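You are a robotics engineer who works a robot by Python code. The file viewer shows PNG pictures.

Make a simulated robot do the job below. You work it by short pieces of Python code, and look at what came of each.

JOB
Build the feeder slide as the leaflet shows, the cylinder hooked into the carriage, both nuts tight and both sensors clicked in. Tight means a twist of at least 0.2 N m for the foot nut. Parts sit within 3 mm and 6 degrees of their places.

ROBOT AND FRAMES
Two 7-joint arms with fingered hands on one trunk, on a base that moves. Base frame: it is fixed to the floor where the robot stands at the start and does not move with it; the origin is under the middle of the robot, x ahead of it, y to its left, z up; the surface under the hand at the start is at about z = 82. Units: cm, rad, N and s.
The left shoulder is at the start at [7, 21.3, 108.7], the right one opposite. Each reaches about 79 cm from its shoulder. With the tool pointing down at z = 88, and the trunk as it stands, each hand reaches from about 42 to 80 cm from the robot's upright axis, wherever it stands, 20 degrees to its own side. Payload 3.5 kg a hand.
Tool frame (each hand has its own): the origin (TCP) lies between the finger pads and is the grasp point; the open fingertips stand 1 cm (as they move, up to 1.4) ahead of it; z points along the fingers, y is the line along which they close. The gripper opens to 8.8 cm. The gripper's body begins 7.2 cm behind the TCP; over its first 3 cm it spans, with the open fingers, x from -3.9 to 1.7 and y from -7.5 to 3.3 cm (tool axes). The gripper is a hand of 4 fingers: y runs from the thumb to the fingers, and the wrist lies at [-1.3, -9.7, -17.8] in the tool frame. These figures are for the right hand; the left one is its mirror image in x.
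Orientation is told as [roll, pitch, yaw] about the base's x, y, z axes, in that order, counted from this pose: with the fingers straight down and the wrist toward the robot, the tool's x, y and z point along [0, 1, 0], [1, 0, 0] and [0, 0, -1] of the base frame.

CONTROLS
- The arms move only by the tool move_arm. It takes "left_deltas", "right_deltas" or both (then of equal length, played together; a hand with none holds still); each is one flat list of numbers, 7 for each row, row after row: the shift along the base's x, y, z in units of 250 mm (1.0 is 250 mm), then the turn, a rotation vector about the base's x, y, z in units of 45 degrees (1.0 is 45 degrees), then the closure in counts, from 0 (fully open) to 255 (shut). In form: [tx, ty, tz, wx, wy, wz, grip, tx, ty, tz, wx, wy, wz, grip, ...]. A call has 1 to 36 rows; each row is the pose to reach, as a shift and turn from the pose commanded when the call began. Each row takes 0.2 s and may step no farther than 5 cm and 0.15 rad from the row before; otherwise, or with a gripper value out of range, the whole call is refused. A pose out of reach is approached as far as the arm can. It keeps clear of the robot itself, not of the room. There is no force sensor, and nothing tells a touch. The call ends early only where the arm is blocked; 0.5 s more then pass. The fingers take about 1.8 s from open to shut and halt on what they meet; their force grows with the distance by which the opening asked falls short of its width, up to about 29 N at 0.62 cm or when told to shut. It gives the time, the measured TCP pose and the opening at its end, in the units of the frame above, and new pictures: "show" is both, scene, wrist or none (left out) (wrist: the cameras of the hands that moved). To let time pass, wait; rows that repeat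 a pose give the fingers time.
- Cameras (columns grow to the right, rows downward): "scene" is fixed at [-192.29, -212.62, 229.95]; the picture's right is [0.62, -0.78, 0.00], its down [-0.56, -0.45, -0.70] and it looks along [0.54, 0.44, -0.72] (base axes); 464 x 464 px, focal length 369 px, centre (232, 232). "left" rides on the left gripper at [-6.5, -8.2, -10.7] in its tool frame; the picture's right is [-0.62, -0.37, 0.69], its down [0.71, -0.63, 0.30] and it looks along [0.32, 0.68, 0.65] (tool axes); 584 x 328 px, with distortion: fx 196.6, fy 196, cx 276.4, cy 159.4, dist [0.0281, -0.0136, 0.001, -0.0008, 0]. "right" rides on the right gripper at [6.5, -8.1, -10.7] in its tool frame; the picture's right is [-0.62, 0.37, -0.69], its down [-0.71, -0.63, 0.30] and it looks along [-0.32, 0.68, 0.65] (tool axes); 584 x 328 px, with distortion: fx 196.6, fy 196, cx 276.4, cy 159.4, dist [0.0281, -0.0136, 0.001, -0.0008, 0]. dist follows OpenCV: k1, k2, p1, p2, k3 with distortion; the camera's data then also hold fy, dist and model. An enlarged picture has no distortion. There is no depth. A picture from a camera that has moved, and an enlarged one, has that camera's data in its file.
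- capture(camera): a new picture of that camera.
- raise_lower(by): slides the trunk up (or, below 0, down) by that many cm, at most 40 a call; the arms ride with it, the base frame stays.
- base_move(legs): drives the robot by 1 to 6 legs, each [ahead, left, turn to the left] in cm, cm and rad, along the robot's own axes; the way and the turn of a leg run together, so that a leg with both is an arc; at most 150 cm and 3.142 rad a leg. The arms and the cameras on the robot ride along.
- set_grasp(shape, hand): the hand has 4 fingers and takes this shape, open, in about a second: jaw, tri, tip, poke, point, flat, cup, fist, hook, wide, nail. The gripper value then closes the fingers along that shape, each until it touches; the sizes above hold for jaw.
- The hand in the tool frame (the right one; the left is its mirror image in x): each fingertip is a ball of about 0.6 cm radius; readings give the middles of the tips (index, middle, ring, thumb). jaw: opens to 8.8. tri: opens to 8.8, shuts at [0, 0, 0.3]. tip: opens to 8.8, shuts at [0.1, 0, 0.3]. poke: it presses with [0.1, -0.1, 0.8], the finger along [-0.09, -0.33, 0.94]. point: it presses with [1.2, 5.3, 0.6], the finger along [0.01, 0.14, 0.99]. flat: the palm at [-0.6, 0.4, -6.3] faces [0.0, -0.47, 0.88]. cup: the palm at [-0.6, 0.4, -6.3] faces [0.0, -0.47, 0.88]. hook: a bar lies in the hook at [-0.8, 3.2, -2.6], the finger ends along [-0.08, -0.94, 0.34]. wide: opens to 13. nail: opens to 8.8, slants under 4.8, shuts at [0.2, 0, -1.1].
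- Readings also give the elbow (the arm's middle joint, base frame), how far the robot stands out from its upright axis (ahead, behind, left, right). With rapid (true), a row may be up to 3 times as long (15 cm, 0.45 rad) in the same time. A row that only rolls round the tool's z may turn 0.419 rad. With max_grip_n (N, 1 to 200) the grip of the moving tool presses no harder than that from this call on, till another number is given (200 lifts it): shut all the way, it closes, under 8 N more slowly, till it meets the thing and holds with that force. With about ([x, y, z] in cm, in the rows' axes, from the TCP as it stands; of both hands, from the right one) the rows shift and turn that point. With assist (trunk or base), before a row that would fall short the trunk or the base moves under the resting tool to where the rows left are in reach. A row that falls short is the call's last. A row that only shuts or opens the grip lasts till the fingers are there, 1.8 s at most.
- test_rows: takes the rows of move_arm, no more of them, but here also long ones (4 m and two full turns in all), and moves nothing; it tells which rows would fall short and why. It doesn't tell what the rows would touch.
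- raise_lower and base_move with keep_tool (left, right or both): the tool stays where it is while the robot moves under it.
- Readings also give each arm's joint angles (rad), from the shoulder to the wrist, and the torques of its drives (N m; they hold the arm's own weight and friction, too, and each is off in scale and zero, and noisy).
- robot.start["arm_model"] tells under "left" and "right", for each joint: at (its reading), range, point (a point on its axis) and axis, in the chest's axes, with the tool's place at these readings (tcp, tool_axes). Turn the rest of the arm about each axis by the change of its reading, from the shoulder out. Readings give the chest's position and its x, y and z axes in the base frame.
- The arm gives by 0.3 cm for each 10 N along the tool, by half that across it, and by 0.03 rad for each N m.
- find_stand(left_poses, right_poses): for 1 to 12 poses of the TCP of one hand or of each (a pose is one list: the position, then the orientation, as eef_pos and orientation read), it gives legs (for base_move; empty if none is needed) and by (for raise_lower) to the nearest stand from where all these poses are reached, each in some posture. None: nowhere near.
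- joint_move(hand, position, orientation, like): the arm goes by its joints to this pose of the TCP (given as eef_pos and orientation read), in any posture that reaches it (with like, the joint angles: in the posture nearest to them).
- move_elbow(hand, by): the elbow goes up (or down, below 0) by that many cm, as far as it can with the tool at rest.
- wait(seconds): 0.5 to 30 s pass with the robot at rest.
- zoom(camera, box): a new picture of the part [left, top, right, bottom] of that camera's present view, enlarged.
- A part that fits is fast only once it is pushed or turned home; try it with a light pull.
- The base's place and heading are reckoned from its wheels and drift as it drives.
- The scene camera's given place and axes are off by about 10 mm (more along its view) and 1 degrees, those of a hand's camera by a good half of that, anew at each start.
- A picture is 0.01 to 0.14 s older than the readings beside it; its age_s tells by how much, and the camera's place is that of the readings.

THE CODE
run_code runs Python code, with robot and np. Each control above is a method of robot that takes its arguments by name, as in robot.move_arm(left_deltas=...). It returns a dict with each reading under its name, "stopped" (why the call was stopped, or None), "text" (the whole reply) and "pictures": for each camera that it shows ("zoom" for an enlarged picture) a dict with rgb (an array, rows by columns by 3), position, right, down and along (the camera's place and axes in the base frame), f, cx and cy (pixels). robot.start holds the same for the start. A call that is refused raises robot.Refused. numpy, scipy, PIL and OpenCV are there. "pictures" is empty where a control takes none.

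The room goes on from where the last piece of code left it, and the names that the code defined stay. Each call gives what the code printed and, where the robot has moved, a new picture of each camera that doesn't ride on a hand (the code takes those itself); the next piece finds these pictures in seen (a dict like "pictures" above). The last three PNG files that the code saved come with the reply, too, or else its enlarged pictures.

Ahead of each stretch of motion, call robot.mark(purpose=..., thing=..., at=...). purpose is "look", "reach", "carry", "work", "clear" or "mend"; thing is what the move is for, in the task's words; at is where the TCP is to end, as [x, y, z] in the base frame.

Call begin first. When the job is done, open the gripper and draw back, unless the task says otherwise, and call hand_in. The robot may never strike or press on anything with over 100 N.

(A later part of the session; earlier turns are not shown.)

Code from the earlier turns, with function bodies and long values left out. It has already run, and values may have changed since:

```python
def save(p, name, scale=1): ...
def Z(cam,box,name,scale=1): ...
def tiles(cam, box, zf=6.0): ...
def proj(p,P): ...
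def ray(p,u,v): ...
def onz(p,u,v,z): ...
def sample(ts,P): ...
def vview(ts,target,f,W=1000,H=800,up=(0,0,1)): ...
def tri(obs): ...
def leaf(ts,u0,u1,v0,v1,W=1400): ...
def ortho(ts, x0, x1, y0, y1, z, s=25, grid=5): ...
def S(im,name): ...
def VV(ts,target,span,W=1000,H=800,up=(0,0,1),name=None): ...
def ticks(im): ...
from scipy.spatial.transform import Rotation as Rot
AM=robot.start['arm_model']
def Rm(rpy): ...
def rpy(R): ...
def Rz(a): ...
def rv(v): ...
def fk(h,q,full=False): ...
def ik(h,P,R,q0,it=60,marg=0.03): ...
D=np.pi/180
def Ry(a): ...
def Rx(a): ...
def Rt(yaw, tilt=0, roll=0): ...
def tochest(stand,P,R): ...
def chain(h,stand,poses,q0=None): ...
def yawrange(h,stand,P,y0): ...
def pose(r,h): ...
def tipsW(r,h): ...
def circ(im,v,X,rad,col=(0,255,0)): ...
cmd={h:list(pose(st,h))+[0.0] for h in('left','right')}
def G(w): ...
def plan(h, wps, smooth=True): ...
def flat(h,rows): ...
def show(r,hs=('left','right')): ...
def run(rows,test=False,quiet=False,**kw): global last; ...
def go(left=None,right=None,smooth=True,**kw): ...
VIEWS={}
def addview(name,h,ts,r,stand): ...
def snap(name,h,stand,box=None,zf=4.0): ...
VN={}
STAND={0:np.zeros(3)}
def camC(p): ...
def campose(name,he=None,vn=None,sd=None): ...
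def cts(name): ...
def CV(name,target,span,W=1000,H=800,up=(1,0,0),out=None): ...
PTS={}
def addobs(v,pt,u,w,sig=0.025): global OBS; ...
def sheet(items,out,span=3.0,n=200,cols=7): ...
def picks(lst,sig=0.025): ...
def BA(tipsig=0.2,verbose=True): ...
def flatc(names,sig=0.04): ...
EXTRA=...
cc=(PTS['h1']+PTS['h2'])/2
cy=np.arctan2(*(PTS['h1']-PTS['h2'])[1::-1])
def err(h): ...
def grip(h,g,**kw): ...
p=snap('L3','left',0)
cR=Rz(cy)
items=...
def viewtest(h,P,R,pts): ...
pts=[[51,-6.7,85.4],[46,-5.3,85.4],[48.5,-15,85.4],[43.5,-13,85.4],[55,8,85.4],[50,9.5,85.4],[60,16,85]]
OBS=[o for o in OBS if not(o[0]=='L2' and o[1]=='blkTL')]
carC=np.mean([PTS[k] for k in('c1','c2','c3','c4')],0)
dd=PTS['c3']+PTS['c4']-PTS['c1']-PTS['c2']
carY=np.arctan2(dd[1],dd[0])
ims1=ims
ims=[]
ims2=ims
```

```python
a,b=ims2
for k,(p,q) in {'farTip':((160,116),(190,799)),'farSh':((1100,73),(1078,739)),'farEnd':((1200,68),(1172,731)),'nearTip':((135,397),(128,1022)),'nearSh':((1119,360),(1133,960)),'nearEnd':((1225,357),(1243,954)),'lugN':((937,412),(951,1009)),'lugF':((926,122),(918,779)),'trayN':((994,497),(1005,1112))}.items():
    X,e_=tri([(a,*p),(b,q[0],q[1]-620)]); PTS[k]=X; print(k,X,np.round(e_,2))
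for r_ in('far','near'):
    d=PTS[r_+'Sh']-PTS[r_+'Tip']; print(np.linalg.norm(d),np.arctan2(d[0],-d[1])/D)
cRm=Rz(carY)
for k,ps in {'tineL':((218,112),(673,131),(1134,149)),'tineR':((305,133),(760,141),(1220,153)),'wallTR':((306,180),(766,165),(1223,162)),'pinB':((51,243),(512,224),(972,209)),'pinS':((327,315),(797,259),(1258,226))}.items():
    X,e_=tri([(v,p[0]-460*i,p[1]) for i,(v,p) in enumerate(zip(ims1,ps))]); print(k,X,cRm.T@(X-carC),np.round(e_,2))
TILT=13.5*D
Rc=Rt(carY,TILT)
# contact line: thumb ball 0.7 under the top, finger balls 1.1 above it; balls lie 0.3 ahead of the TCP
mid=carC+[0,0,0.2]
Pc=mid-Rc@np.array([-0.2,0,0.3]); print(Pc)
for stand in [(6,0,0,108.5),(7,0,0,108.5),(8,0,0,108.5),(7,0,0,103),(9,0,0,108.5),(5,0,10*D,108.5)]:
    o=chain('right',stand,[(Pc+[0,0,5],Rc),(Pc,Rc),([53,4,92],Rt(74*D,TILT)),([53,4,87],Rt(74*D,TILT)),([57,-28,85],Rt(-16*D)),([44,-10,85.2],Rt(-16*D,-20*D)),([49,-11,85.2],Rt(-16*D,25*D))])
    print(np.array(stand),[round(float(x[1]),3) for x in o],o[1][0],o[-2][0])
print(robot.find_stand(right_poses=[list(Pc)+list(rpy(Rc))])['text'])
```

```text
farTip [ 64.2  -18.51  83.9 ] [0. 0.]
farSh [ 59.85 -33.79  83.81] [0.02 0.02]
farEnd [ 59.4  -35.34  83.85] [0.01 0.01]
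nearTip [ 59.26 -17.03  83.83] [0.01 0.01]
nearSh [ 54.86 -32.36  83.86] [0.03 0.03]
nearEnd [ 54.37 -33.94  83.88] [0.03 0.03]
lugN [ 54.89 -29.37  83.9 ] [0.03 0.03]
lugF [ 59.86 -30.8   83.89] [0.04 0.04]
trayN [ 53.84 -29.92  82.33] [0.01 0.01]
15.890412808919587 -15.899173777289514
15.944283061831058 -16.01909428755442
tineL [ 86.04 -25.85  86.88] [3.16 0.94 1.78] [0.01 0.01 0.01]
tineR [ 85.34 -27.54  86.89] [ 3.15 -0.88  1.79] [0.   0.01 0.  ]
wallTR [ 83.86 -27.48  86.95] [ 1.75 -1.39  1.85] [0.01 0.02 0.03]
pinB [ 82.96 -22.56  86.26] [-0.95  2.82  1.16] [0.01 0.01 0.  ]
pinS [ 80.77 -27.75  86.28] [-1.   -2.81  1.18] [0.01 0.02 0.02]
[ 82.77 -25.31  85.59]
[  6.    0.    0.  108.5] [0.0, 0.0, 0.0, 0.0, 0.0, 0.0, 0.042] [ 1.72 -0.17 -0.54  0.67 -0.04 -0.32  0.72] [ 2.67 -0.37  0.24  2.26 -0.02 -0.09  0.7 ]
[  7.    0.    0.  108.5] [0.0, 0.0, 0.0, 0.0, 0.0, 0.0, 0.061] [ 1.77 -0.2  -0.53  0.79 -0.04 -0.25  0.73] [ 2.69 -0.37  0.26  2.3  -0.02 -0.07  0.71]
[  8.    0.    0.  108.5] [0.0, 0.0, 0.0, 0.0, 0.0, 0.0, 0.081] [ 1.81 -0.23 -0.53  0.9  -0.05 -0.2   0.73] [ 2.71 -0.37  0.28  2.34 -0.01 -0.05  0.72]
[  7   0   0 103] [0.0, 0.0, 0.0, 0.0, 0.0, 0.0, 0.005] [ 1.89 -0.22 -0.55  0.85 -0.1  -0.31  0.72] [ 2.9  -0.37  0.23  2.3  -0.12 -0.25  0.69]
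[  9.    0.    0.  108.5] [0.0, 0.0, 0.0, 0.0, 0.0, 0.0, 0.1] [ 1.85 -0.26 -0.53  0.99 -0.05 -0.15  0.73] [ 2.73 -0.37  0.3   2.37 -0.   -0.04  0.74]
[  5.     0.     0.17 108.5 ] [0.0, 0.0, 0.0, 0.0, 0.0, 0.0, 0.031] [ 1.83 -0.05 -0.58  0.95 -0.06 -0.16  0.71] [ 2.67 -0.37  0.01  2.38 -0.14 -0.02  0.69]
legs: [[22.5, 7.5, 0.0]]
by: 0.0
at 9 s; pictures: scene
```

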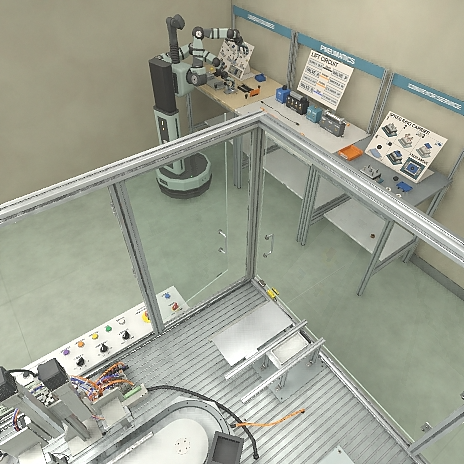

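```python
seqR=[(Pc+[0,0,5],Rc),(Pc,Rc),([53,4,92],Rt(74*D,TILT)),([53,4,87],Rt(74*D,TILT)),([56,-28,84],Rt(-16*D)),([40.5,-25,85.2],Rt(-16*D,-20*D)),([44.5,-8,85.2],Rt(-16*D,-20*D)),([45,-8,85.2],Rt(-16*D)),([50,-9,85.2],Rt(-16*D,25*D)),([55.6,-39,86],Rt(74*D)),([47.7,-8,88],Rt(74*D)),([46.7,-37,84.6],Rt(30*D)),([66.6,-36,84.6],Rt(30*D))]
def marg(h,q):
    lim=np.array(AM[h]['range']); return float(np.min(np.minimum(q-lim[:,0],lim[:,1]-q)))
for stand in [(8,8,0,108.5),(7,6,8*D,108.5),(6,8,10*D,108.5),(8,10,10*D,108.5),(8,10,10*D,114),(7,6,15*D,108.5)]:
    o=chain('right',stand,seqR)
    ol=chain('left',stand,[([54,10,108],Rt(-45*D)),([55.5,17.5,88],Rt(-16*D)),([66.5,13,84],Rt(-7*D)),([56,3,89],Rt(-106*D)),([72,23,83.2],Rt(15*D)),([56.5,21,90],Rt(-16*D))])
    print(np.array(stand),np.array([x[1] for x in o]),np.array([x[0][3] for x in o]),'L',np.array([x[1] for x in ol]),yawrange('right',stand,[51,19.5,89],45*D),yawrange('right',stand,[60.5,16.5,89],45*D))
def testat(h,stand,poses):
    x,y,th,zc=stand; rows=[]
    for P,R in poses:
        Pq,Rq=tochest(stand,P,R); rows.append((Pq+[0.27,0.39,108.7],Rq,0))
    print(robot.test_rows(**{h+'_deltas':flat(h,rows)})['text'])
testat('right',(7,8,10*D,108.7),seqR[:9])
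```

```text
[  8.    8.    0.  108.5] [0.   0.   0.   0.   0.   0.   0.   0.08 0.04 0.1  0.   0.   0.  ] [0.88 0.83 1.93 1.91 2.05 2.43 2.38 2.48 2.48 0.86 2.16 1.85 0.88] L [0. 0. 0. 0. 0. 0.] [-5, 165] [-15, 135]
[  7.     6.     0.14 108.5 ] [0.   0.   0.   0.   0.   0.02 0.   0.14 0.09 0.   0.   0.   0.  ] [1.06 1.02 2.01 1.99 2.13 2.48 2.45 2.48 2.48 0.91 2.26 1.9  1.18] L [0. 0. 0. 0. 0. 0.] [-15, 185] [-25, 145]
[  6.     8.     0.17 108.5 ] [0.   0.   0.   0.   0.   0.   0.   0.16 0.11 0.11 0.   0.   0.  ] [1.   0.96 2.01 1.99 2.08 2.45 2.45 2.48 2.48 0.92 2.22 1.8  1.02] L [0. 0. 0. 0. 0. 0.] [-25, 215] [-35, 155]
[  8.    10.     0.17 108.5 ] [0.   0.   0.   0.   0.   0.   0.05 0.25 0.21 0.14 0.   0.   0.  ] [1.13 1.09 2.12 2.09 2.11 2.47 2.48 2.48 2.48 0.98 2.29 1.73 1.1 ] L [0. 0. 0. 0. 0. 0.] [-35, 225] [-45, 185]
[  8.    10.     0.17 114.  ] [0.   0.   0.   0.   0.   0.   0.   0.17 0.12 0.38 0.68 0.28 0.  ] [1.08 1.   2.08 2.01 2.05 2.42 2.48 2.48 2.48 1.19 2.27 1.93 1.11] L [0. 0. 0. 0. 0. 0.] [-35, 225] [-45, 175]
[  7.     6.     0.26 108.5 ] [0.   0.   0.   0.   0.   0.07 0.06 0.24 0.19 0.   0.   0.   0.  ] [1.22 1.18 2.14 2.11 2.2  2.48 2.48 2.48 2.48 1.   2.35 1.89 1.23] L [0. 0. 0. 0. 0. 0.] [-25, 225] [-45, 175]
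right hand would fall short: row 3, 4, 5, 7, 8, 9 (row 3: the arm would meet the other arm; short by 5.2 cm and 0.209 rad; the last pose is in reach with the trunk moved by 5.0 cm; with assist the robot looks for a place from which the rows are in reach)
right fingertips at the last pose, as now bent (base frame): [[43.9, -25.3, 87.2], [43.4, -26.6, 87.2], [42.7, -27.8, 87.5], [35.6, -21.8, 83.2]]
at 9 s; pictures: scene
```

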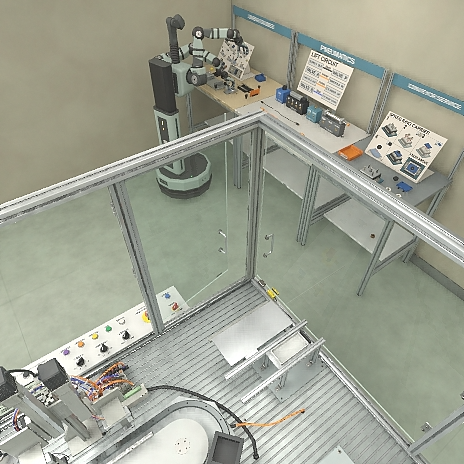

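```python
rodseq=[([56,-28,84],Rt(-16*D)),([41,-22,85.2],Rt(-16*D,-20*D)),([44.5,-7.5,85.2],Rt(-16*D,-20*D)),([45,-8,85.2],Rt(-16*D)),([50,-9,85.2],Rt(-16*D,22*D)),([50,-9,85.2],Rt(-16*D,0))]
for stand in [(0,0,0,108.5),(6,0,0,108.5),(6,0,0,118),(6,0,0,127),(6,-5,0,108.5),(6,-5,0,118),(7,5,0,118),(7,5,0,127),(6,5,10*D,127),(6,0,10*D,127),(3,-5,10*D,118),(8,8,-10*D,108.5),(8,8,-10*D,118),(10,10,-16*D,108.5),(10,10,-16*D,118)]:
    o=chain('right',stand,rodseq); oc=chain('right',stand[:3]+(106,),seqR[:2])
    print(np.array(stand),np.array([x[1] for x in o]),'elb',np.array([x[0][3] for x in o]),'j2',np.array([x[0][1] for x in o]),'car',np.round([oc[1][1],oc[1][0][3]],2))
```

```text
[  0.    0.    0.  108.5] [0. 0. 0. 0. 0. 0.] elb [1.82 2.22 1.98 2.16 2.09 1.97] j2 [-0.31 -0.37 -0.37 -0.37 -0.37 -0.07] car [0.21 0.06]
[  6.    0.    0.  108.5] [0. 0. 0. 0. 0. 0.] elb [2.08 2.45 2.21 2.36 2.28 2.19] j2 [-0.36 -0.37 -0.37 -0.37 -0.37  0.06] car [0.  0.7]
[  6   0   0 118] [0.   0.   0.   0.   0.05 0.  ] elb [1.95 2.34 2.11 2.22 2.06 2.05] j2 [-0.3  -0.37 -0.37 -0.37 -0.37 -0.04] car [0.  0.7]
[  6   0   0 127] [0.   0.   0.   0.   0.04 0.  ] elb [1.74 2.14 1.92 1.98 1.74 1.84] j2 [-0.23 -0.35 -0.37 -0.37 -0.37 -0.13] car [0.  0.7]
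[  6.   -5.    0.  108.5] [0.   0.   0.   0.   0.04 0.  ] elb [2.1  2.44 2.11 2.24 2.14 2.06] j2 [-0.37 -0.37 -0.37 -0.37 -0.37 -0.04] car [0.   0.68]
[  6  -5   0 118] [0.  0.  0.  0.  0.1 0. ] elb [1.97 2.34 2.01 2.09 1.94 1.93] j2 [-0.37 -0.37 -0.37 -0.37 -0.37 -0.12] car [0.   0.68]
[  7   5   0 118] [0.   0.   0.   0.   0.04 0.  ] elb [1.94 2.35 2.22 2.34 2.18 2.18] j2 [-0.13 -0.23 -0.37 -0.37 -0.37  0.04] car [0.  0.8]
[  7   5   0 127] [0.   0.   0.   0.   0.03 0.  ] elb [1.73 2.15 2.02 2.1  1.86 1.96] j2 [-0.06 -0.16 -0.37 -0.37 -0.37 -0.13] car [0.  0.8]
[  6.     5.     0.17 127.  ] [0.   0.   0.   0.   0.03 0.  ] elb [1.8  2.21 2.12 2.18 1.95 2.06] j2 [ 0.16  0.08 -0.36 -0.37 -0.37 -0.1 ] car [0.   1.03]
[  6.     0.     0.17 127.  ] [0.   0.   0.   0.   0.05 0.  ] elb [1.86 2.24 2.06 2.1  1.87 1.98] j2 [-0.03 -0.13 -0.37 -0.37 -0.37 -0.1 ] car [0.   1.06]
[  3.    -5.     0.17 118.  ] [0.   0.   0.   0.   0.02 0.  ] elb [1.99 2.36 2.07 2.16 1.99 2.  ] j2 [-0.27 -0.37 -0.37 -0.37 -0.37 -0.02] car [0.   0.77]
[  8.     8.    -0.17 108.5 ] [0. 0. 0. 0. 0. 0.] elb [1.92 2.34 2.23 2.42 2.36 2.23] j2 [-0.27 -0.37 -0.37 -0.37 -0.37  0.08] car [0.02 0.09]
[  8.     8.    -0.17 118.  ] [0.   0.   0.   0.   0.02 0.  ] elb [1.8  2.23 2.13 2.28 2.12 2.1 ] j2 [-0.22 -0.32 -0.37 -0.37 -0.37  0.01] car [0.02 0.09]
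[ 10.    10.    -0.28 108.5 ] [0. 0. 0. 0. 0. 0.] elb [1.88 2.3  2.23 2.43 2.37 2.23] j2 [-0.31 -0.37 -0.37 -0.37 -0.37  0.08] car [0.05 0.41]
[ 10.    10.    -0.28 118.  ] [0.   0.   0.   0.   0.02 0.  ] elb [1.76 2.2  2.13 2.28 2.13 2.1 ] j2 [-0.26 -0.36 -0.37 -0.37 -0.37 -0.01] car [0.05 0.41]
at 9 s; pictures: none, as the robot has not moved
```

```python
P0=cmd['left'][0]
hov=[47.5,11,108]
robot.mark(purpose='carry',thing='cylinder',at=hov)
r=go(left=[(P0+[0,0,2],None,None,1.0),(P0+[0,1,8],None,None,2.5),([48,-3,101],Rt(-32*D),None,3.5),(hov,Rt(-45*D),None,3.5)])
print(r['left_fingertips'])
p=snap('L4','left',0); save(p,'a.png',2)
for k,v in {'scrA':[61.6,21.0,83.88],'scrB':[51.3,23.9,83.88],'scrD':[45.1,2.3,83.88]}.items(): PTS[k]=np.array(v)
PTS.update(rbFR=[57.3,6.9,86.74],rbNR=[48.5,9.5,86.74],stF=[60.2,15.4,87.3],stN=[50.8,18.2,87.3],postTL=[53.7,-8.7,86.2],postTR=[53.2,-10.4,86.2],led2=[57.3,29.5,83.76],nsB=[66.3,10.0,82.7],nsS=[67,15.7,82.7])
items=[(a,p) for p in ['scrA','scrB','scrD','rbFR','rbNR','stF','stN','blkNL','blkNR','postTL','postTR','nsB','nsS'] for a in('L0','L4')]+[('L4',p) for p in['scrC','blkTL','blkTR','kF','kN','nutN','nutF','c1','c2']]+[('R0','postTL'),('R0','postTR'),('R0','nsB')]
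sheet(items,'b.png',span=4.0)
```

```text
t 12.8 stopped: None chest [0.35, 0.03, 108.78]
left [ 47.35  10.94 108.3 ] rpy [  0.     0.17 -44.81] w 2.12 err [-0.15 -0.06  0.3 ] [0.12 0.12 0.19] q [ 2.32  0.74  1.43  1.85  1.13 -0.37 -1.03]
[[-0.08, 1.77, 0.31], [1.01, 1.64, 0.38], [2.36, 1.7, 0.07], [0.28, -2.15, 0.26]]
at 13 s; pictures: scene, a.png, b.png
```

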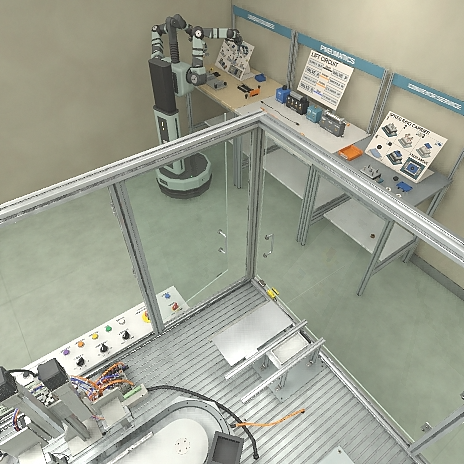

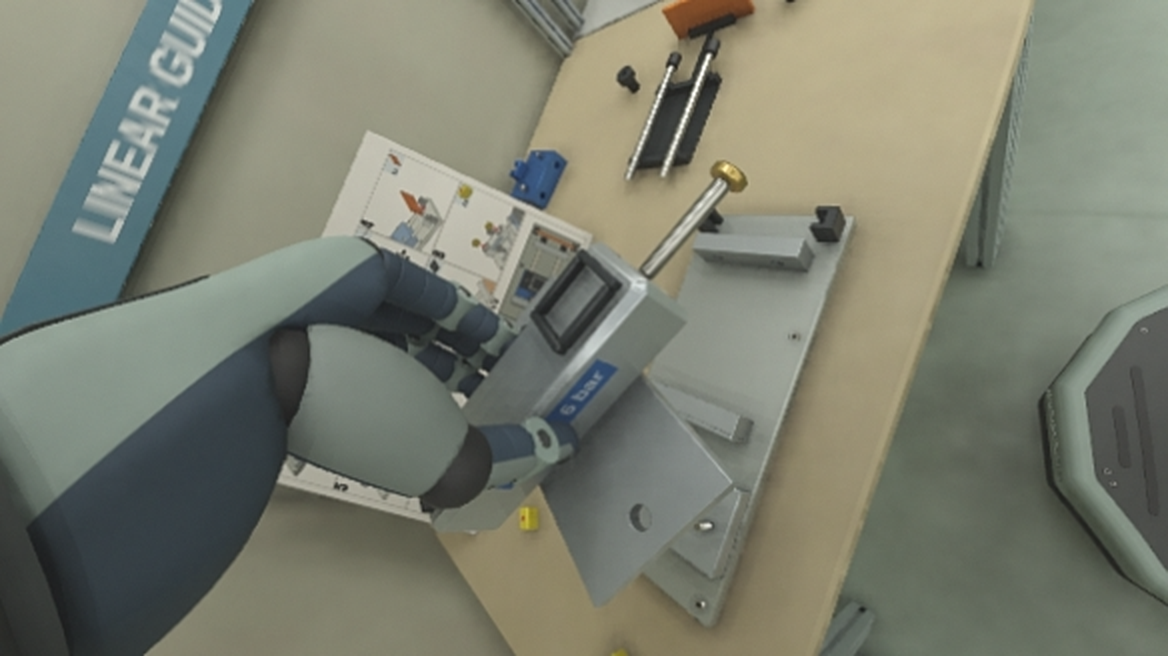

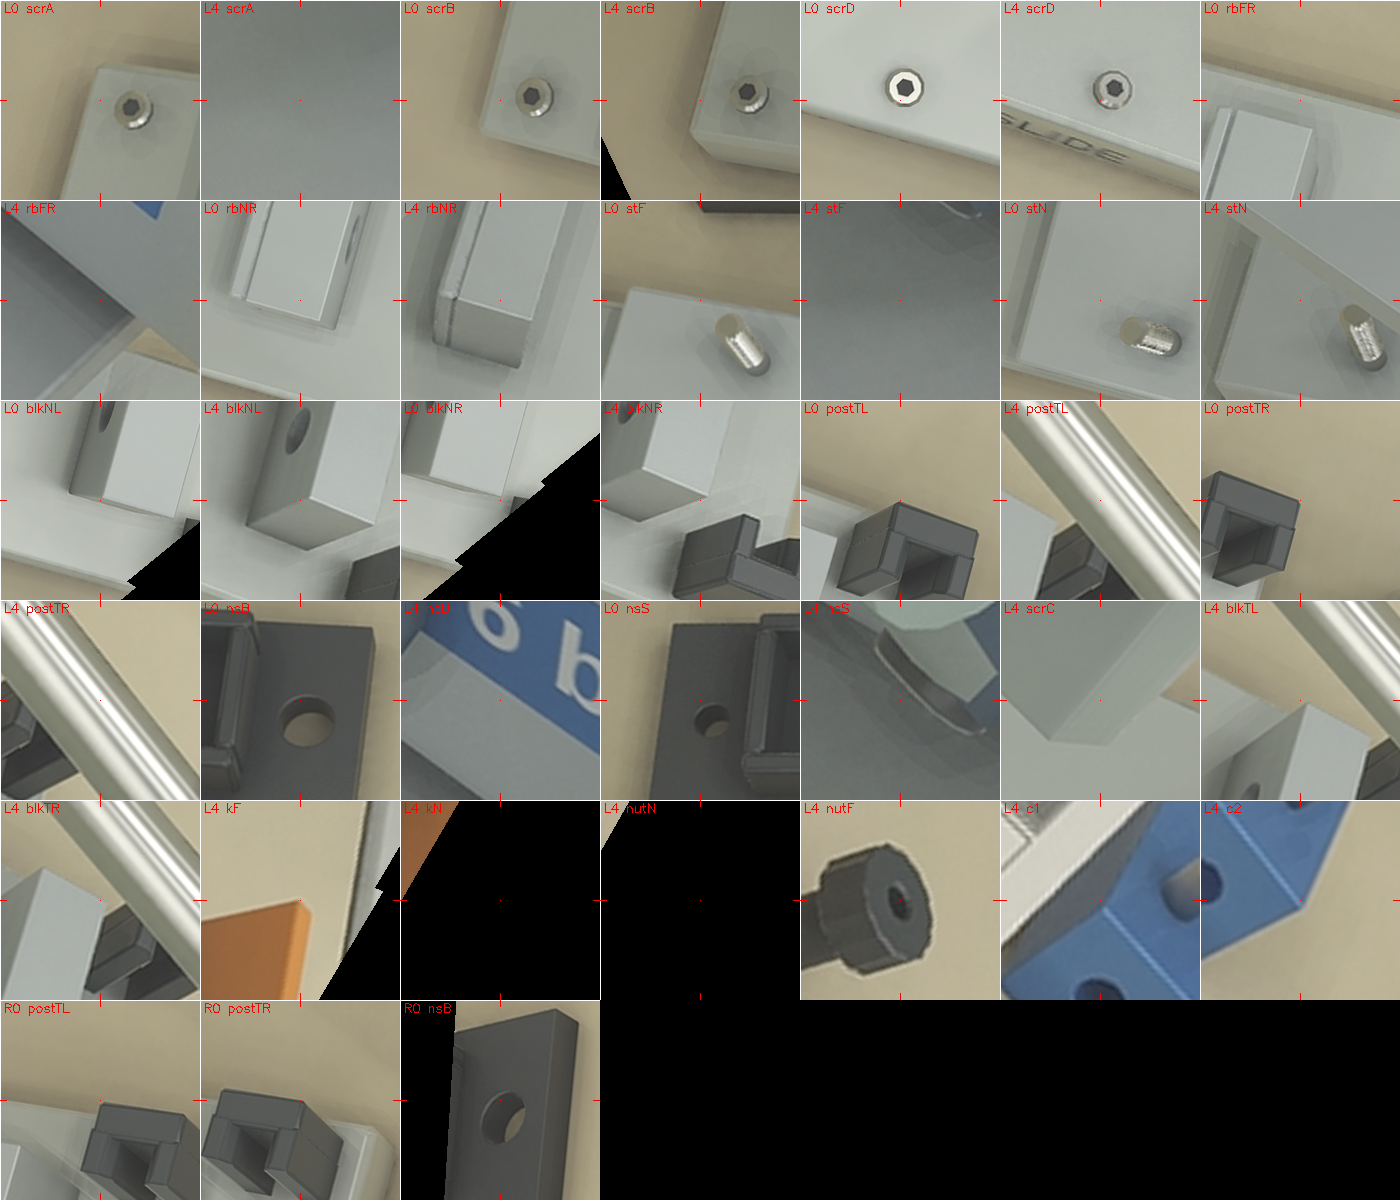

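```python
picks([(131,106),(531,96),(747,91),(905,88),(1114,89),(1312,129),(321,319),(531,320),(729,328),(1133,333),(1353,318),(102,499),(307,497),(502,497),(706,499),
(899,502),(1299,504),(306,721),(711,720),(1308,704),(105,901),(301,901),(901,900),(1104,904),(1301,908),(103,1103),(303,1099),(503,1117)])
EXTRA+=[flatc(['scrA','scrB','scrC','scrD']),flatc(['blkTL','blkTR','blkNL','blkNR','rbFR','rbNR']),flatc(['stF','stN']),flatc(['nsB','nsS'])]
BA(verbose=False)
def pp(ks): print('; '.join('%s %s'%(k,np.array(PTS[k])) for k in ks))
pp(['scrA','scrB','scrC','scrD','blkTL','blkTR','blkNL','blkNR','rbFR','rbNR','stF','stN','hoF','postTL','postTR','c1','c2','c3','c4','h1','nsB','nsS'])
robot.mark(purpose='reach',thing='carriage',at=[82.8,-25.3,85.6])
r=robot.set_grasp(shape='tri',hand='right'); print(r['right_fingertips'],r['right_gripper_width'])
r=robot.base_move(legs=[[6.5,0,0]]); print(r['text']); last=r
```

```text
cost 39.8 rms 0.02 tipz -0.2 bad [('L2', 'f4', np.float64(0.07))]
left [0.69 0.05 0.32] [-0.25  0.88 -0.08] sd [0.17 0.1  0.17] [0.12 0.08 0.08]
right [-0.18  0.52 -0.66] [-0.29 -0.17 -0.23] sd [0.19 0.12 0.19] [0.13 0.16 0.12]
scrA [61.15 20.17 84.02]; scrB [51.15 23.02 84.03]; scrC [55.14 -0.76 84.01]; scrD [45.14  2.1  84.01]; blkTL [52.95 -5.81 86.84]; blkTR [52.53 -7.27 86.84]; blkNL [44.35 -3.32 86.84]; blkNR [43.9  -4.82 86.81]; rbFR [56.48  6.54 86.83]; rbNR [47.91  8.96 86.83]; stF [59.05 14.48 88.13]; stN [49.82 17.11 88.13]; hoF [50.72 -6.78 85.27]; postTL [53.45 -8.79 86.2 ]; postTR [ 52.96 -10.5   86.24]; c1 [ 81.02 -20.47  85.23]; c2 [ 77.83 -28.19  85.2 ]; c3 [ 83.9  -30.68  85.21]; c4 [ 87.08 -22.96  85.2 ]; h1 [ 52.81 -20.38  82.61]; nsB [65.59  9.75 82.81]; nsS [66.28 15.33 82.81]
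[[0.73, 4.88, 0.16], [-0.74, 4.95, 0.3], [-2.16, -0.67, -4.1], [0.03, -4.94, 0.09]] 8.65
time: 15.4
left_eef_pos: [53.64, 10.93, 108.26]
left_orientation: [0.0, 0.003, -0.782]
left_gripper_width: 2.02
left_shape: jaw
left_fingertips: [[-0.78, 1.75, 0.34], [0.81, 1.76, 0.32], [2.4, 1.79, -0.05], [-0.06, -2.08, 0.19]]
left_joint angles: [2.321, 0.74, 1.429, 1.852, 1.133, -0.37, -1.025]
left_joint torques: [13.2, -1.79, 6.8, -3.51, -1.1, 0.45, 0.4]
left_elbow: [30.96, 39.06, 124.68]
right_eef_pos: [53.31, -30.78, 115.8]
right_orientation: [0.0, 0.004, 0.002]
right_gripper_width: 8.65
right_shape: tri
right_fingertips: [[0.73, 4.88, 0.16], [-0.74, 4.95, 0.3], [-2.11, -0.65, -4.69], [0.03, -4.94, 0.09]]
right_joint angles: [2.967, -0.222, -0.784, 1.784, -0.852, -0.599, 0.084]
right_joint torques: [7.58, -1.76, -1.03, -5.23, 0.03, 0.38, 0.02]
right_elbow: [20.47, -16.97, 137.52]
trunk travel left (down, up): [-65.0, 19.0]
robot x, y, heading: [6.23, 0.34, -0.0]
stands out: [53.2, 26.5, 45.7, 36.8]
chest position: [6.7, 0.03, 108.65]
chest axes: [[1.0, 0.0012, -0.0033], [-0.0012, 1.0, -0.0004], [0.0033, 0.0004, 1.0]]
at 15 s; pictures: scene
```

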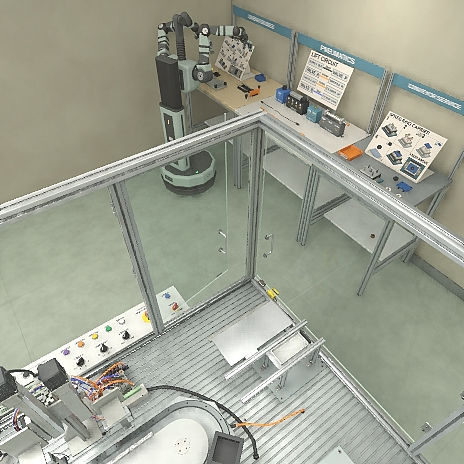

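```python
cmd['left'][0]=pose(last,'left')[0]-np.array([-0.15,-0.06,0.3]); cmd['left'][1]=Rz(-0.001)@cmd['left'][1]
cmd['right'][0]=pose(last,'right')[0]-np.array([0.1,0,0.1]); cmd['right'][2]=0
STAND[1]=np.zeros(3)
p=snap('L5','left',1); save(p,'a.png',2)
p=snap('R5','right',1,[0,0,300,328],5)
c=robot.capture(camera='left'); print(c['text'], [k for k in c])
items=[('L5',p) for p in ['scrB','scrD','rbNR','stN','blkNL','blkNR','blkTL','nutF','c1','c2','kF']]+[('R5',p) for p in['scrC','blkTL','blkTR','postTL','postTR','kF','kN','nutN','nutF','c1','c2','c3','c4','chL','chR','hoF','nsB']]
sheet(items,'b.png',span=4.0)
```

```text
taken ['stopped', 'text', 'taken', 'pictures']
at 15 s; pictures: a.png, b.png
```

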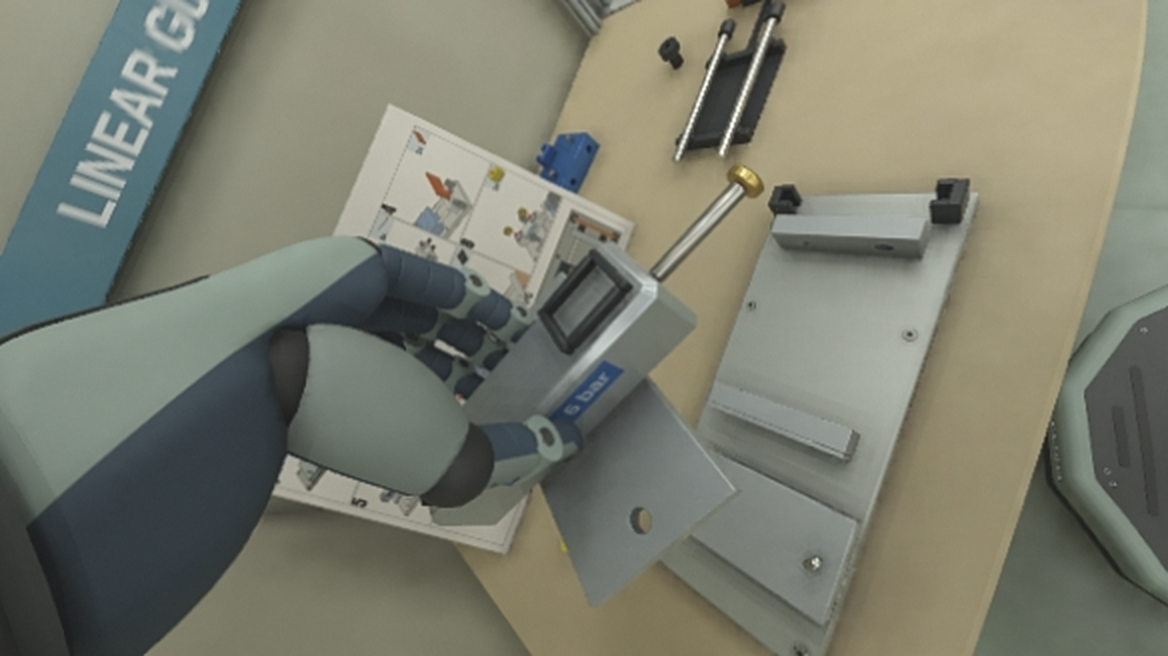

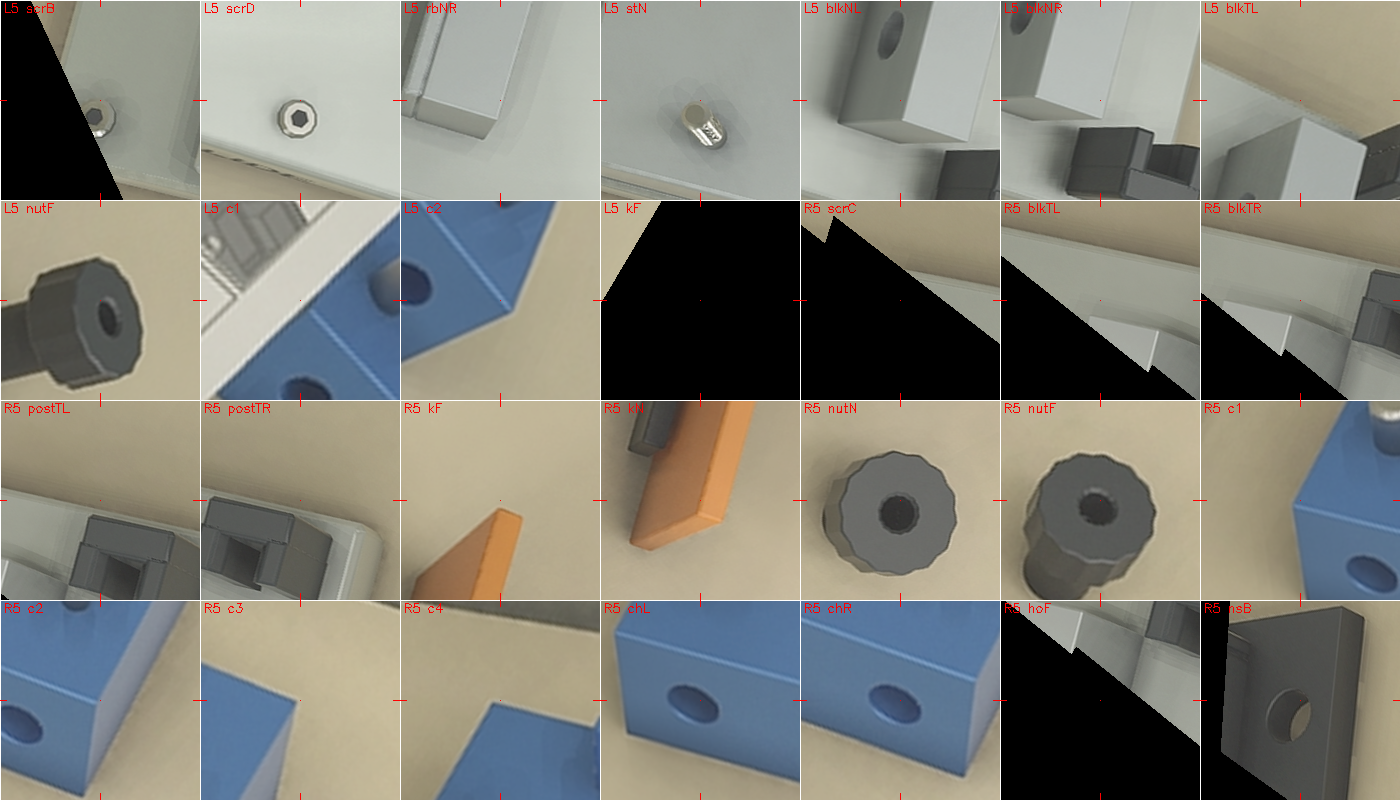

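```python
picks([(93,117),(300,119),(497,119),(695,114),(901,121),(1101,118),(1302,117),(109,317),(311,310),(513,310),(1291,315),(90,515),(294,514),(500,508),(700,512),(900,514),(1098,508),(1293,505),(96,703),(296,702),(493,703),(693,704),(895,704),(1288,715)])
BA(verbose=False)
CUR=1
def toO(P):
    s=STAND[CUR]; return Rz(-s[2])@(np.array(P,float)-[s[0],s[1],0])
def toW(P):
    s=STAND[CUR]; return Rz(s[2])@np.array(P,float)+[s[0],s[1],0]
def RO(R): return Rz(-STAND[CUR][2])@R
def mark(purpose,thing,P): robot.mark(purpose=purpose,thing=thing,at=[round(float(x),1) for x in P])
def carpose():
    C=np.mean([PTS[k] for k in('c1','c2','c3','c4')],0); dd=PTS['c3']+PTS['c4']-PTS['c1']-PTS['c2']; return C,np.arctan2(dd[1],dd[0])
carC,carY=carpose(); print(carC,carY/D)
Rc=Rt(carY,TILT); Pc=carC+[0,0,0.2]-Rc@np.array([0,0,0.25]); print(Pc,toO(Pc))
go(right=[(toO(Pc)+[-12,0,16],RO(Rt(-15*D,10*D)),0,3.5),(toO(Pc)+[0,0,7],RO(Rc),0,3),(toO(Pc),None,0,2)],test=True)
```

```text
cost 64.9 rms 0.022 tipz -0.2 bad [('L2', 'f4', np.float64(0.07)), ('L4', 'c2', np.float64(0.07))]
left [0.66 0.02 0.32] [-0.31  0.86 -0.07] sd [0.17 0.1  0.17] [0.11 0.08 0.08]
right [-0.2   0.54 -0.64] [-0.29 -0.16 -0.21] sd [0.18 0.11 0.19] [0.11 0.14 0.11]
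stand 1 [ 0.38 -0.06] -0.00886928723495008
[ 82.53 -25.57  85.26] -22.28533586509782
[ 82.47 -25.54  85.71] [ 82.1  -25.47  85.71]
17 rows; every row is in reach
right fingertips at the last pose, as now bent (base frame): [[86.8, -26.8, 86.8], [86.4, -28.1, 86.7], [79.7, -26.9, 90.2], [77.6, -23.8, 84.6]]
at 15 s; pictures: scene
```

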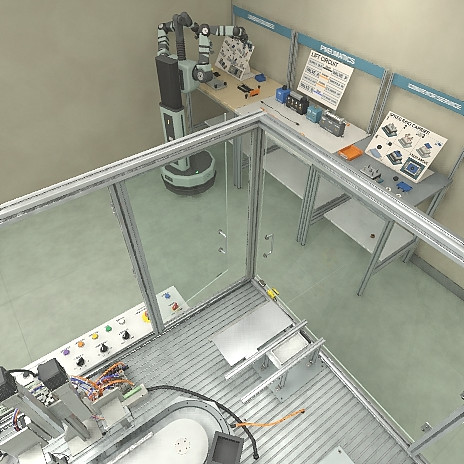

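```python
o,C=campose('L1')
v=CV('R1',o,14,700,600); im=v['rgb'].copy()
for rad in(1,2,3,4): circ(im,v,o,rad)
P,R=VIEWS['L1']['P'],VIEWS['L1']['R']
TSs=tiles('scene',[195,20,245,60])
v2=VV(TSs,campose('R5')[0],40,700,600)
S(np.hstack([im,v2['rgb']]),'a.png')
PTS.update(lfBR=[70.2,-12.8,82.4],lfTR=[85,-17.2,109])
sheet([('L0','lfBR'),('R0','lfBR'),('R5','lfBR'),('L5','lfBR'),('R0','lfTR'),('R5','lfTR'),('L1','lfTR'),('L4','lfTR'),('L5','lfTR')],'b.png',span=8,cols=5)
```

```text
at 15 s; pictures: a.png, b.png
```

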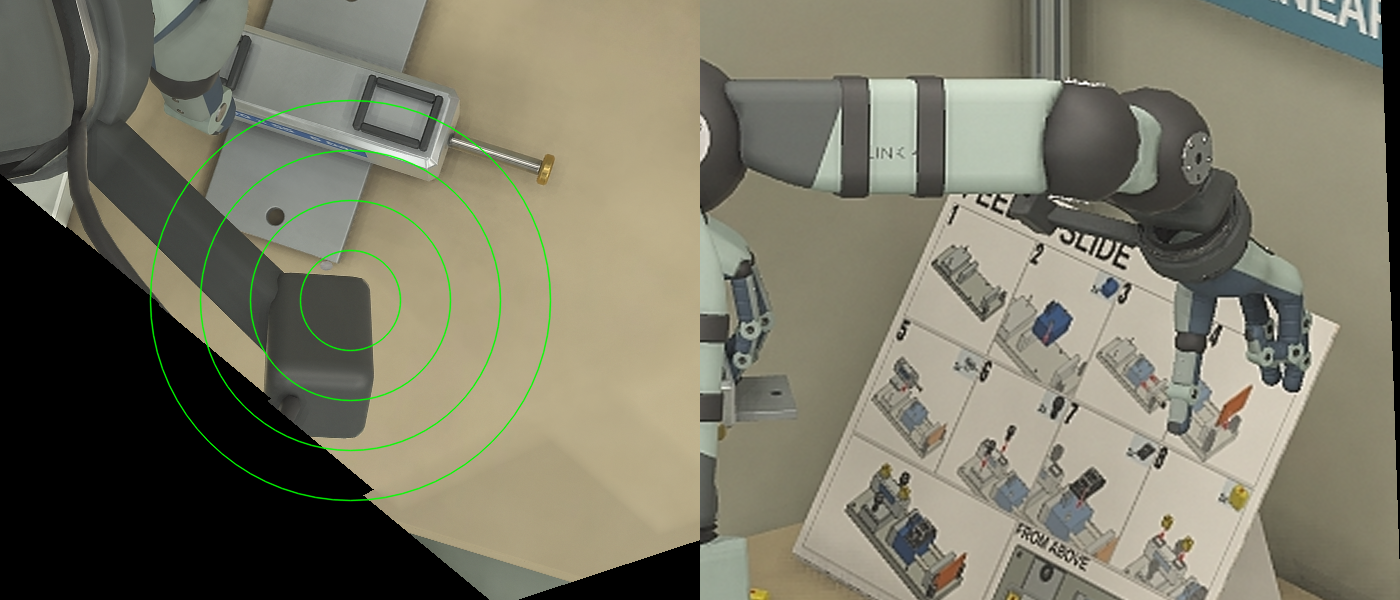

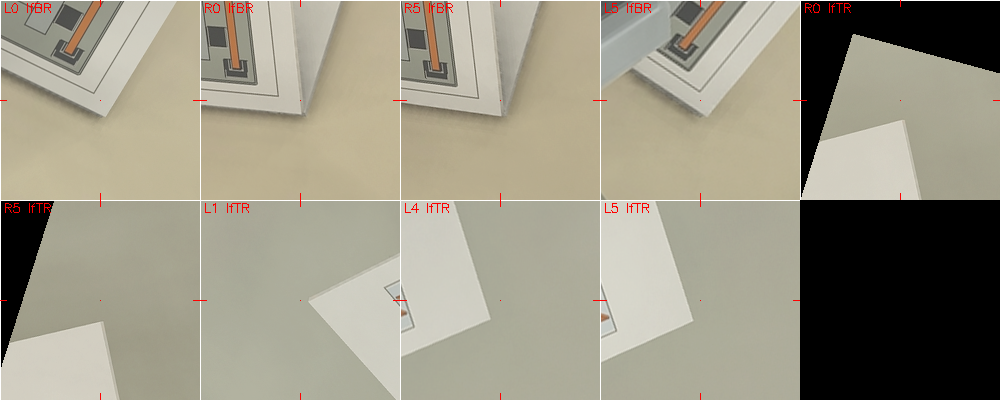

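```python
picks([(105,116),(302,115),(502,116),(708,116),(903,120),(102,322),(309,301),(490,319),(693,321)],sig=0.04)
BA(verbose=False); pp(['lfBR','lfTR'])
def leafdist(X):
    a=np.array(PTS['lfBR']); e2=PTS['lfTR']-a; Hh=np.linalg.norm(e2); e2=e2/Hh; e1=np.array([0.285,0.958,0])
    d=X-a; s=np.clip(d@e1,0,44); t=np.clip(d@e2,0,Hh); return np.linalg.norm(d-s*e1-t*e2)
def camhous(h,P,R):
    t=np.array([6.5+0.4,-8.1-0.8,-10.7-0.8]) if h=='right' else np.array([-6.9,-9.0,-11.5])
    return P+R@t
carC,carY=carpose()
for roll in(0,10,13,16,20):
    Rc=Rt(carY,TILT,roll*D); Pc=carC+[0,0,0.2]-Rc@np.array([0,0,0.25])
    print(roll,[round(leafdist(camhous('right',Pc+[0,0,dz],Rc)),1) for dz in(0,3,6,10)],[round(leafdist(Pc+[0,0,dz]+Rc@np.array([6.5,-8.1,-10.7])),1) for dz in(0,3,6,10)])
Rc=Rt(carY,TILT,14*D); Pc=carC+[0,0,0.2]-Rc@np.array([0,0,0.25])
go(right=[(toO(Pc)+[-12,-1,16],RO(Rt(-15*D,10*D,10*D)),0,3.5),(toO(Pc)+[0,0,6],RO(Rc),0,3),(toO(Pc),None,0,2)],test=True)
```

```text
cost 69.9 rms 0.023 tipz -0.2 bad [('L2', 'f4', np.float64(0.07)), ('L4', 'c2', np.float64(0.07))]
left [0.67 0.02 0.32] [-0.31  0.86 -0.06] sd [0.17 0.1  0.17] [0.11 0.08 0.08]
right [-0.21  0.53 -0.65] [-0.31 -0.14 -0.22] sd [0.18 0.11 0.19] [0.11 0.14 0.11]
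stand 1 [ 0.39 -0.06] -0.008184298785712732
lfBR [ 69.34 -12.95  82.65]; lfTR [ 83.69 -17.15 108.66]
0 [np.float64(1.3), np.float64(2.7), np.float64(4.2), np.float64(6.2)] [np.float64(0.9), np.float64(1.8), np.float64(3.2), np.float64(5.2)]
10 [np.float64(3.2), np.float64(4.4), np.float64(5.7), np.float64(7.5)] [np.float64(3.0), np.float64(3.7), np.float64(4.9), np.float64(6.6)]
13 [np.float64(3.9), np.float64(4.9), np.float64(6.2), np.float64(8.0)] [np.float64(3.6), np.float64(4.4), np.float64(5.4), np.float64(7.1)]
16 [np.float64(4.6), np.float64(5.5), np.float64(6.7), np.float64(8.4)] [np.float64(4.3), np.float64(5.0), np.float64(6.0), np.float64(7.5)]
20 [np.float64(5.5), np.float64(6.4), np.float64(7.4), np.float64(9.1)] [np.float64(5.2), np.float64(5.8), np.float64(6.7), np.float64(8.2)]
17 rows; every row is in reach
right fingertips at the last pose, as now bent (base frame): [[86.7, -26.8, 87.0], [86.4, -28.1, 86.6], [79.4, -28.0, 89.6], [77.6, -23.8, 84.6]]
at 15 s; pictures: scene
```

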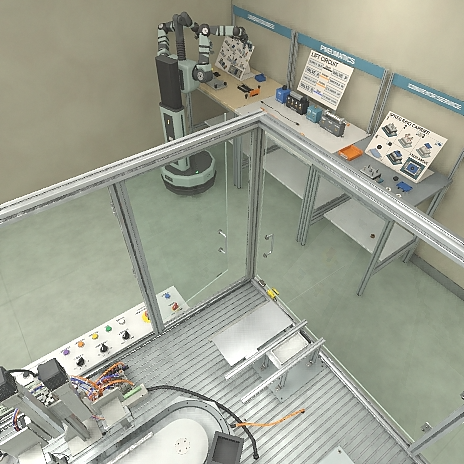

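```python
ROLL=12*D
Rc=Rt(carY,TILT,ROLL); Pc=carC+[0,0,0.2]-Rc@np.array([0,0,0.25])
mark('reach','carriage',toO(Pc))
r=go(right=[(toO(Pc)+[-12,-1,16],RO(Rt(-15*D,10*D,10*D)),0,3.5),(toO(Pc)+[0,0,5.5],RO(Rc),0,3)])
p=snap('R6','right',1); save(p,'a.png',2)
items=[('R6',p) for p in['c1','c2','c3','c4','chL','chR','lfBR','nutF','kF','kN','nutN','postTR','blkTR']]
sheet(items,'b.png',span=4.0)
print(r['left_fingertips'])
```

```text
t 19.3 stopped: None chest [6.89, -0.07, 108.76]
right [ 82.04 -25.54  91.33] rpy [ 11.75 -13.35 -22.12] w 8.65 err [-0.04 -0.01  0.13] [-0.17  0.23  0.12] q [ 1.99 -0.12 -0.42  1.02 -0.19 -0.1   0.68]
[[0.02, 1.82, 0.3], [0.98, 1.68, 0.3], [2.45, 1.61, 0.02], [0.28, -2.02, 0.19]]
at 19 s; pictures: scene, a.png, b.png
```

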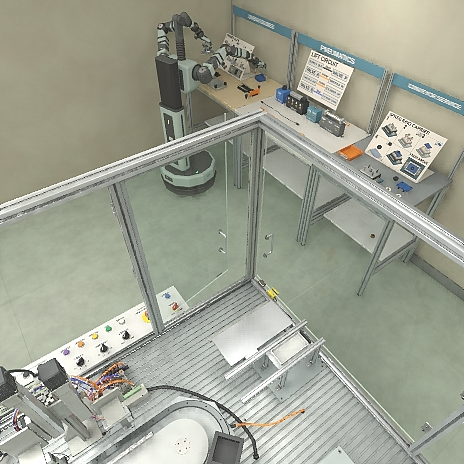

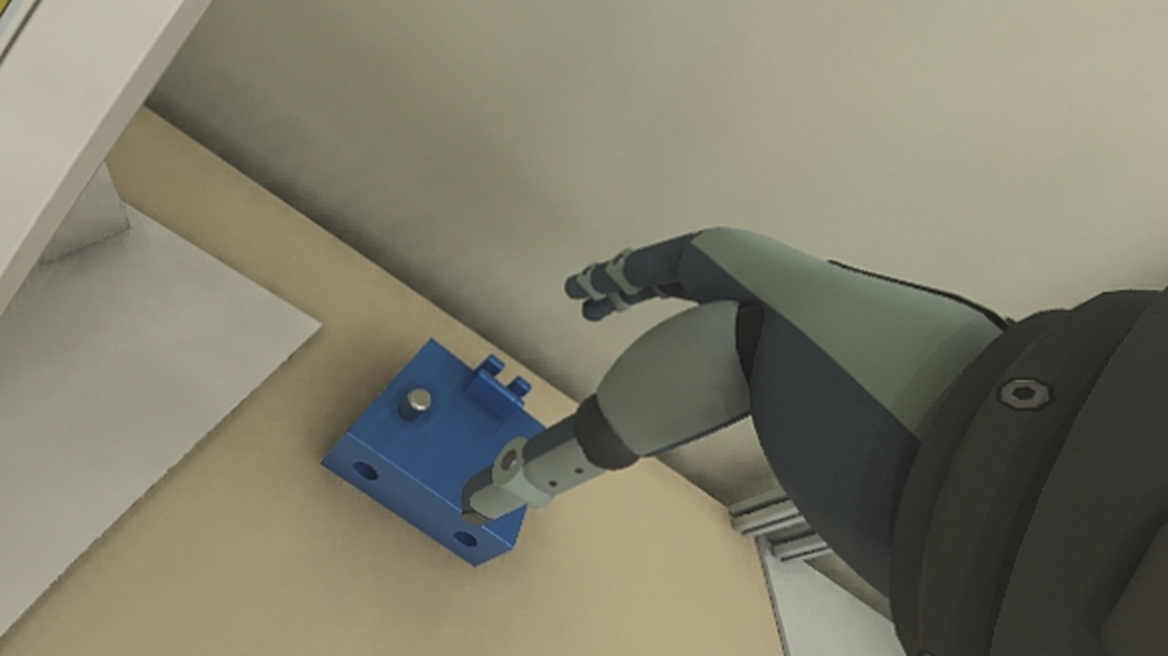

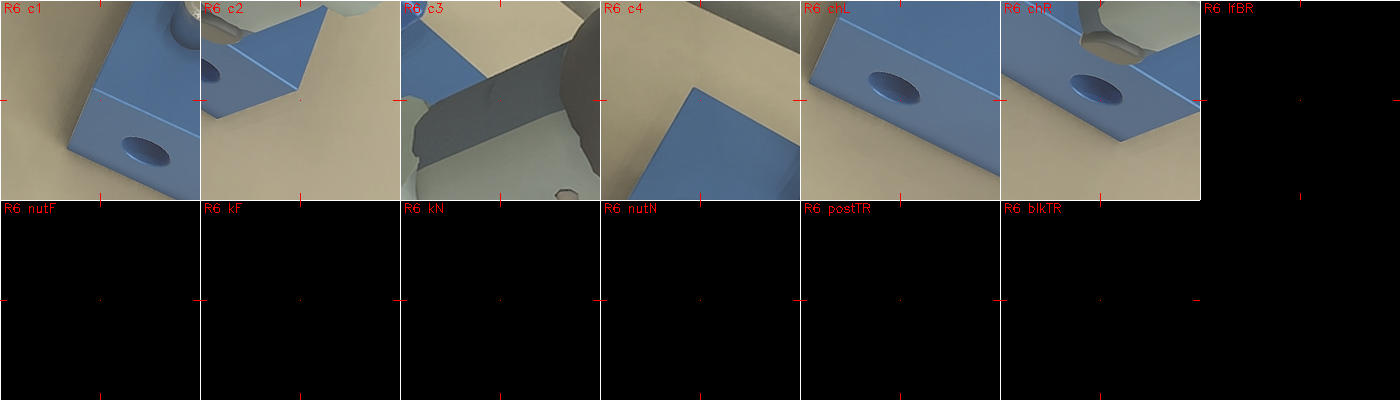

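```python
picks([(93,88),(298,90),(693,87),(894,88),(1096,90)])
BA(verbose=False)
carC,carY=carpose(); print(carC,carY/D); pp(['c1','c2','c3','c4','chL','chR','h1'])
for v_ in VN: print(v_,VN[v_][:3],VN[v_][3:]/D)
```

```text
cost 73.8 rms 0.023 tipz -0.5 bad [('L2', 'f4', np.float64(0.08)), ('L4', 'c2', np.float64(0.07))]
left [ 0.44 -0.1   0.12] [-0.33  0.79 -0.07] sd [0.13 0.08 0.14] [0.07 0.07 0.08]
right [ 0.03  0.54 -0.8 ] [-0.15 -0.16 -0.16] sd [0.13 0.1  0.14] [0.08 0.09 0.09]
stand 1 [ 0.37 -0.02] -0.04996239900363144
[ 82.56 -25.55  85.62] -22.195830302840342
c1 [ 81.1  -20.44  85.65]; c2 [ 77.95 -28.18  85.61]; c3 [ 84.01 -30.65  85.6 ]; c4 [ 87.19 -22.92  85.61]; chL [ 80.51 -21.88  84.05]; chR [ 78.53 -26.7   84.04]; h1 [ 52.89 -20.37  82.97]
L0 [-0.02 -0.01  0.  ] [-0.09 -0.06 -0.01]
L1 [-0.   -0.   -0.04] [ 0.04 -0.02  0.03]
R0 [0.   0.01 0.09] [ 0.02 -0.03  0.02]
L2 [ 0.05 -0.03  0.06] [ 0.01 -0.06 -0.07]
L4 [-0.03  0.04  0.1 ] [ 0.   -0.03 -0.04]
L5 [ 0.02  0.   -0.11] [0.1  0.12 0.1 ]
R5 [-0.    0.02 -0.08] [-0.01  0.04 -0.02]
R6 [-0.02 -0.02 -0.02] [-0.01  0.   -0.  ]
at 19 s; pictures: none, as the robot has not moved
```

```python
for n,V in VIEWS.items():
    r_=V['r']; h=V['h']; p=V['ts'][0]
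    Pf,Rf=fk(h,r_[h+'_joint angles']); A=np.array(r_['chest axes']).T; Pw=A@Pf+r_['chest position']
    print(n,V['R'].T@(p['position']-V['P']),Rot.from_matrix(V['R'].T@camC(p)).as_rotvec()/D,'fk-read',Pw-V['P'],Rot.from_matrix(A@Rf@V['R'].T).as_rotvec()/D,r_['chest position'],r_['chest axes'][2])
```

```text
L0 [ -6.55  -8.25 -10.74] [ -45.08  -43.74 -128.46] fk-read [-0.39  0.06  0.08] [ 0.03 -0.19  0.  ] [0.27, 0.11, 108.53] [0.0025, -0.0003, 1.0]
R0 [  6.48  -8.08 -10.7 ] [-45.15  43.81 128.47] fk-read [-0.23  0.21  0.12] [-0.06 -0.17 -0.04] [0.27, 0.11, 108.53] [0.0025, -0.0003, 1.0]
L1 [ -6.65  -8.2  -10.68] [ -45.16  -43.72 -128.41] fk-read [-0.33 -0.02  0.48] [ 0.06 -0.28  0.03] [0.24, -0.16, 108.77] [0.0028, -0.0012, 1.0]
R1 [  6.5   -8.03 -10.6 ] [-44.93  43.59 128.59] fk-read [-0.31  0.05  0.29] [-0.02 -0.08 -0.03] [0.24, -0.16, 108.77] [0.0028, -0.0012, 1.0]
L2 [ -6.53  -8.3  -10.6 ] [ -45.17  -43.72 -128.48] fk-read [-0.33  0.11  0.35] [ 0.06 -0.13  0.09] [0.24, -0.17, 108.77] [0.0028, -0.0014, 1.0]
L3 [ -6.52  -8.31 -10.61] [ -45.13  -43.74 -128.45] fk-read [-0.32  0.08  0.38] [-0.01 -0.16  0.07] [0.24, -0.17, 108.77] [0.0028, -0.0013, 1.0]
L4 [ -6.51  -8.17 -10.39] [ -44.98  -43.88 -128.34] fk-read [-0.29 -0.03  0.11] [-0.08 -0.22 -0.13] [0.35, 0.03, 108.78] [0.0029, 0.0003, 1.0]
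L5 [ -6.45  -8.24 -10.56] [ -44.95  -43.9  -128.3 ] fk-read [-0.27  0.07 -0.03] [-0.12 -0.16 -0.02] [6.7, 0.03, 108.65] [0.0033, 0.0004, 1.0]
R5 [  6.42  -8.12 -10.7 ] [-45.1   43.69 128.45] fk-read [-0.41 -0.06  0.05] [-0.07 -0.14 -0.12] [6.7, 0.03, 108.65] [0.0033, 0.0004, 1.0]
R6 [  6.58  -8.12 -10.74] [-44.88  43.68 128.56] fk-read [-0.15 -0.05  0.27] [ 0.07 -0.13 -0.02] [6.89, -0.07, 108.76] [0.0041, 0.0005, 1.0]
at 19 s; pictures: none, as the robot has not moved
```

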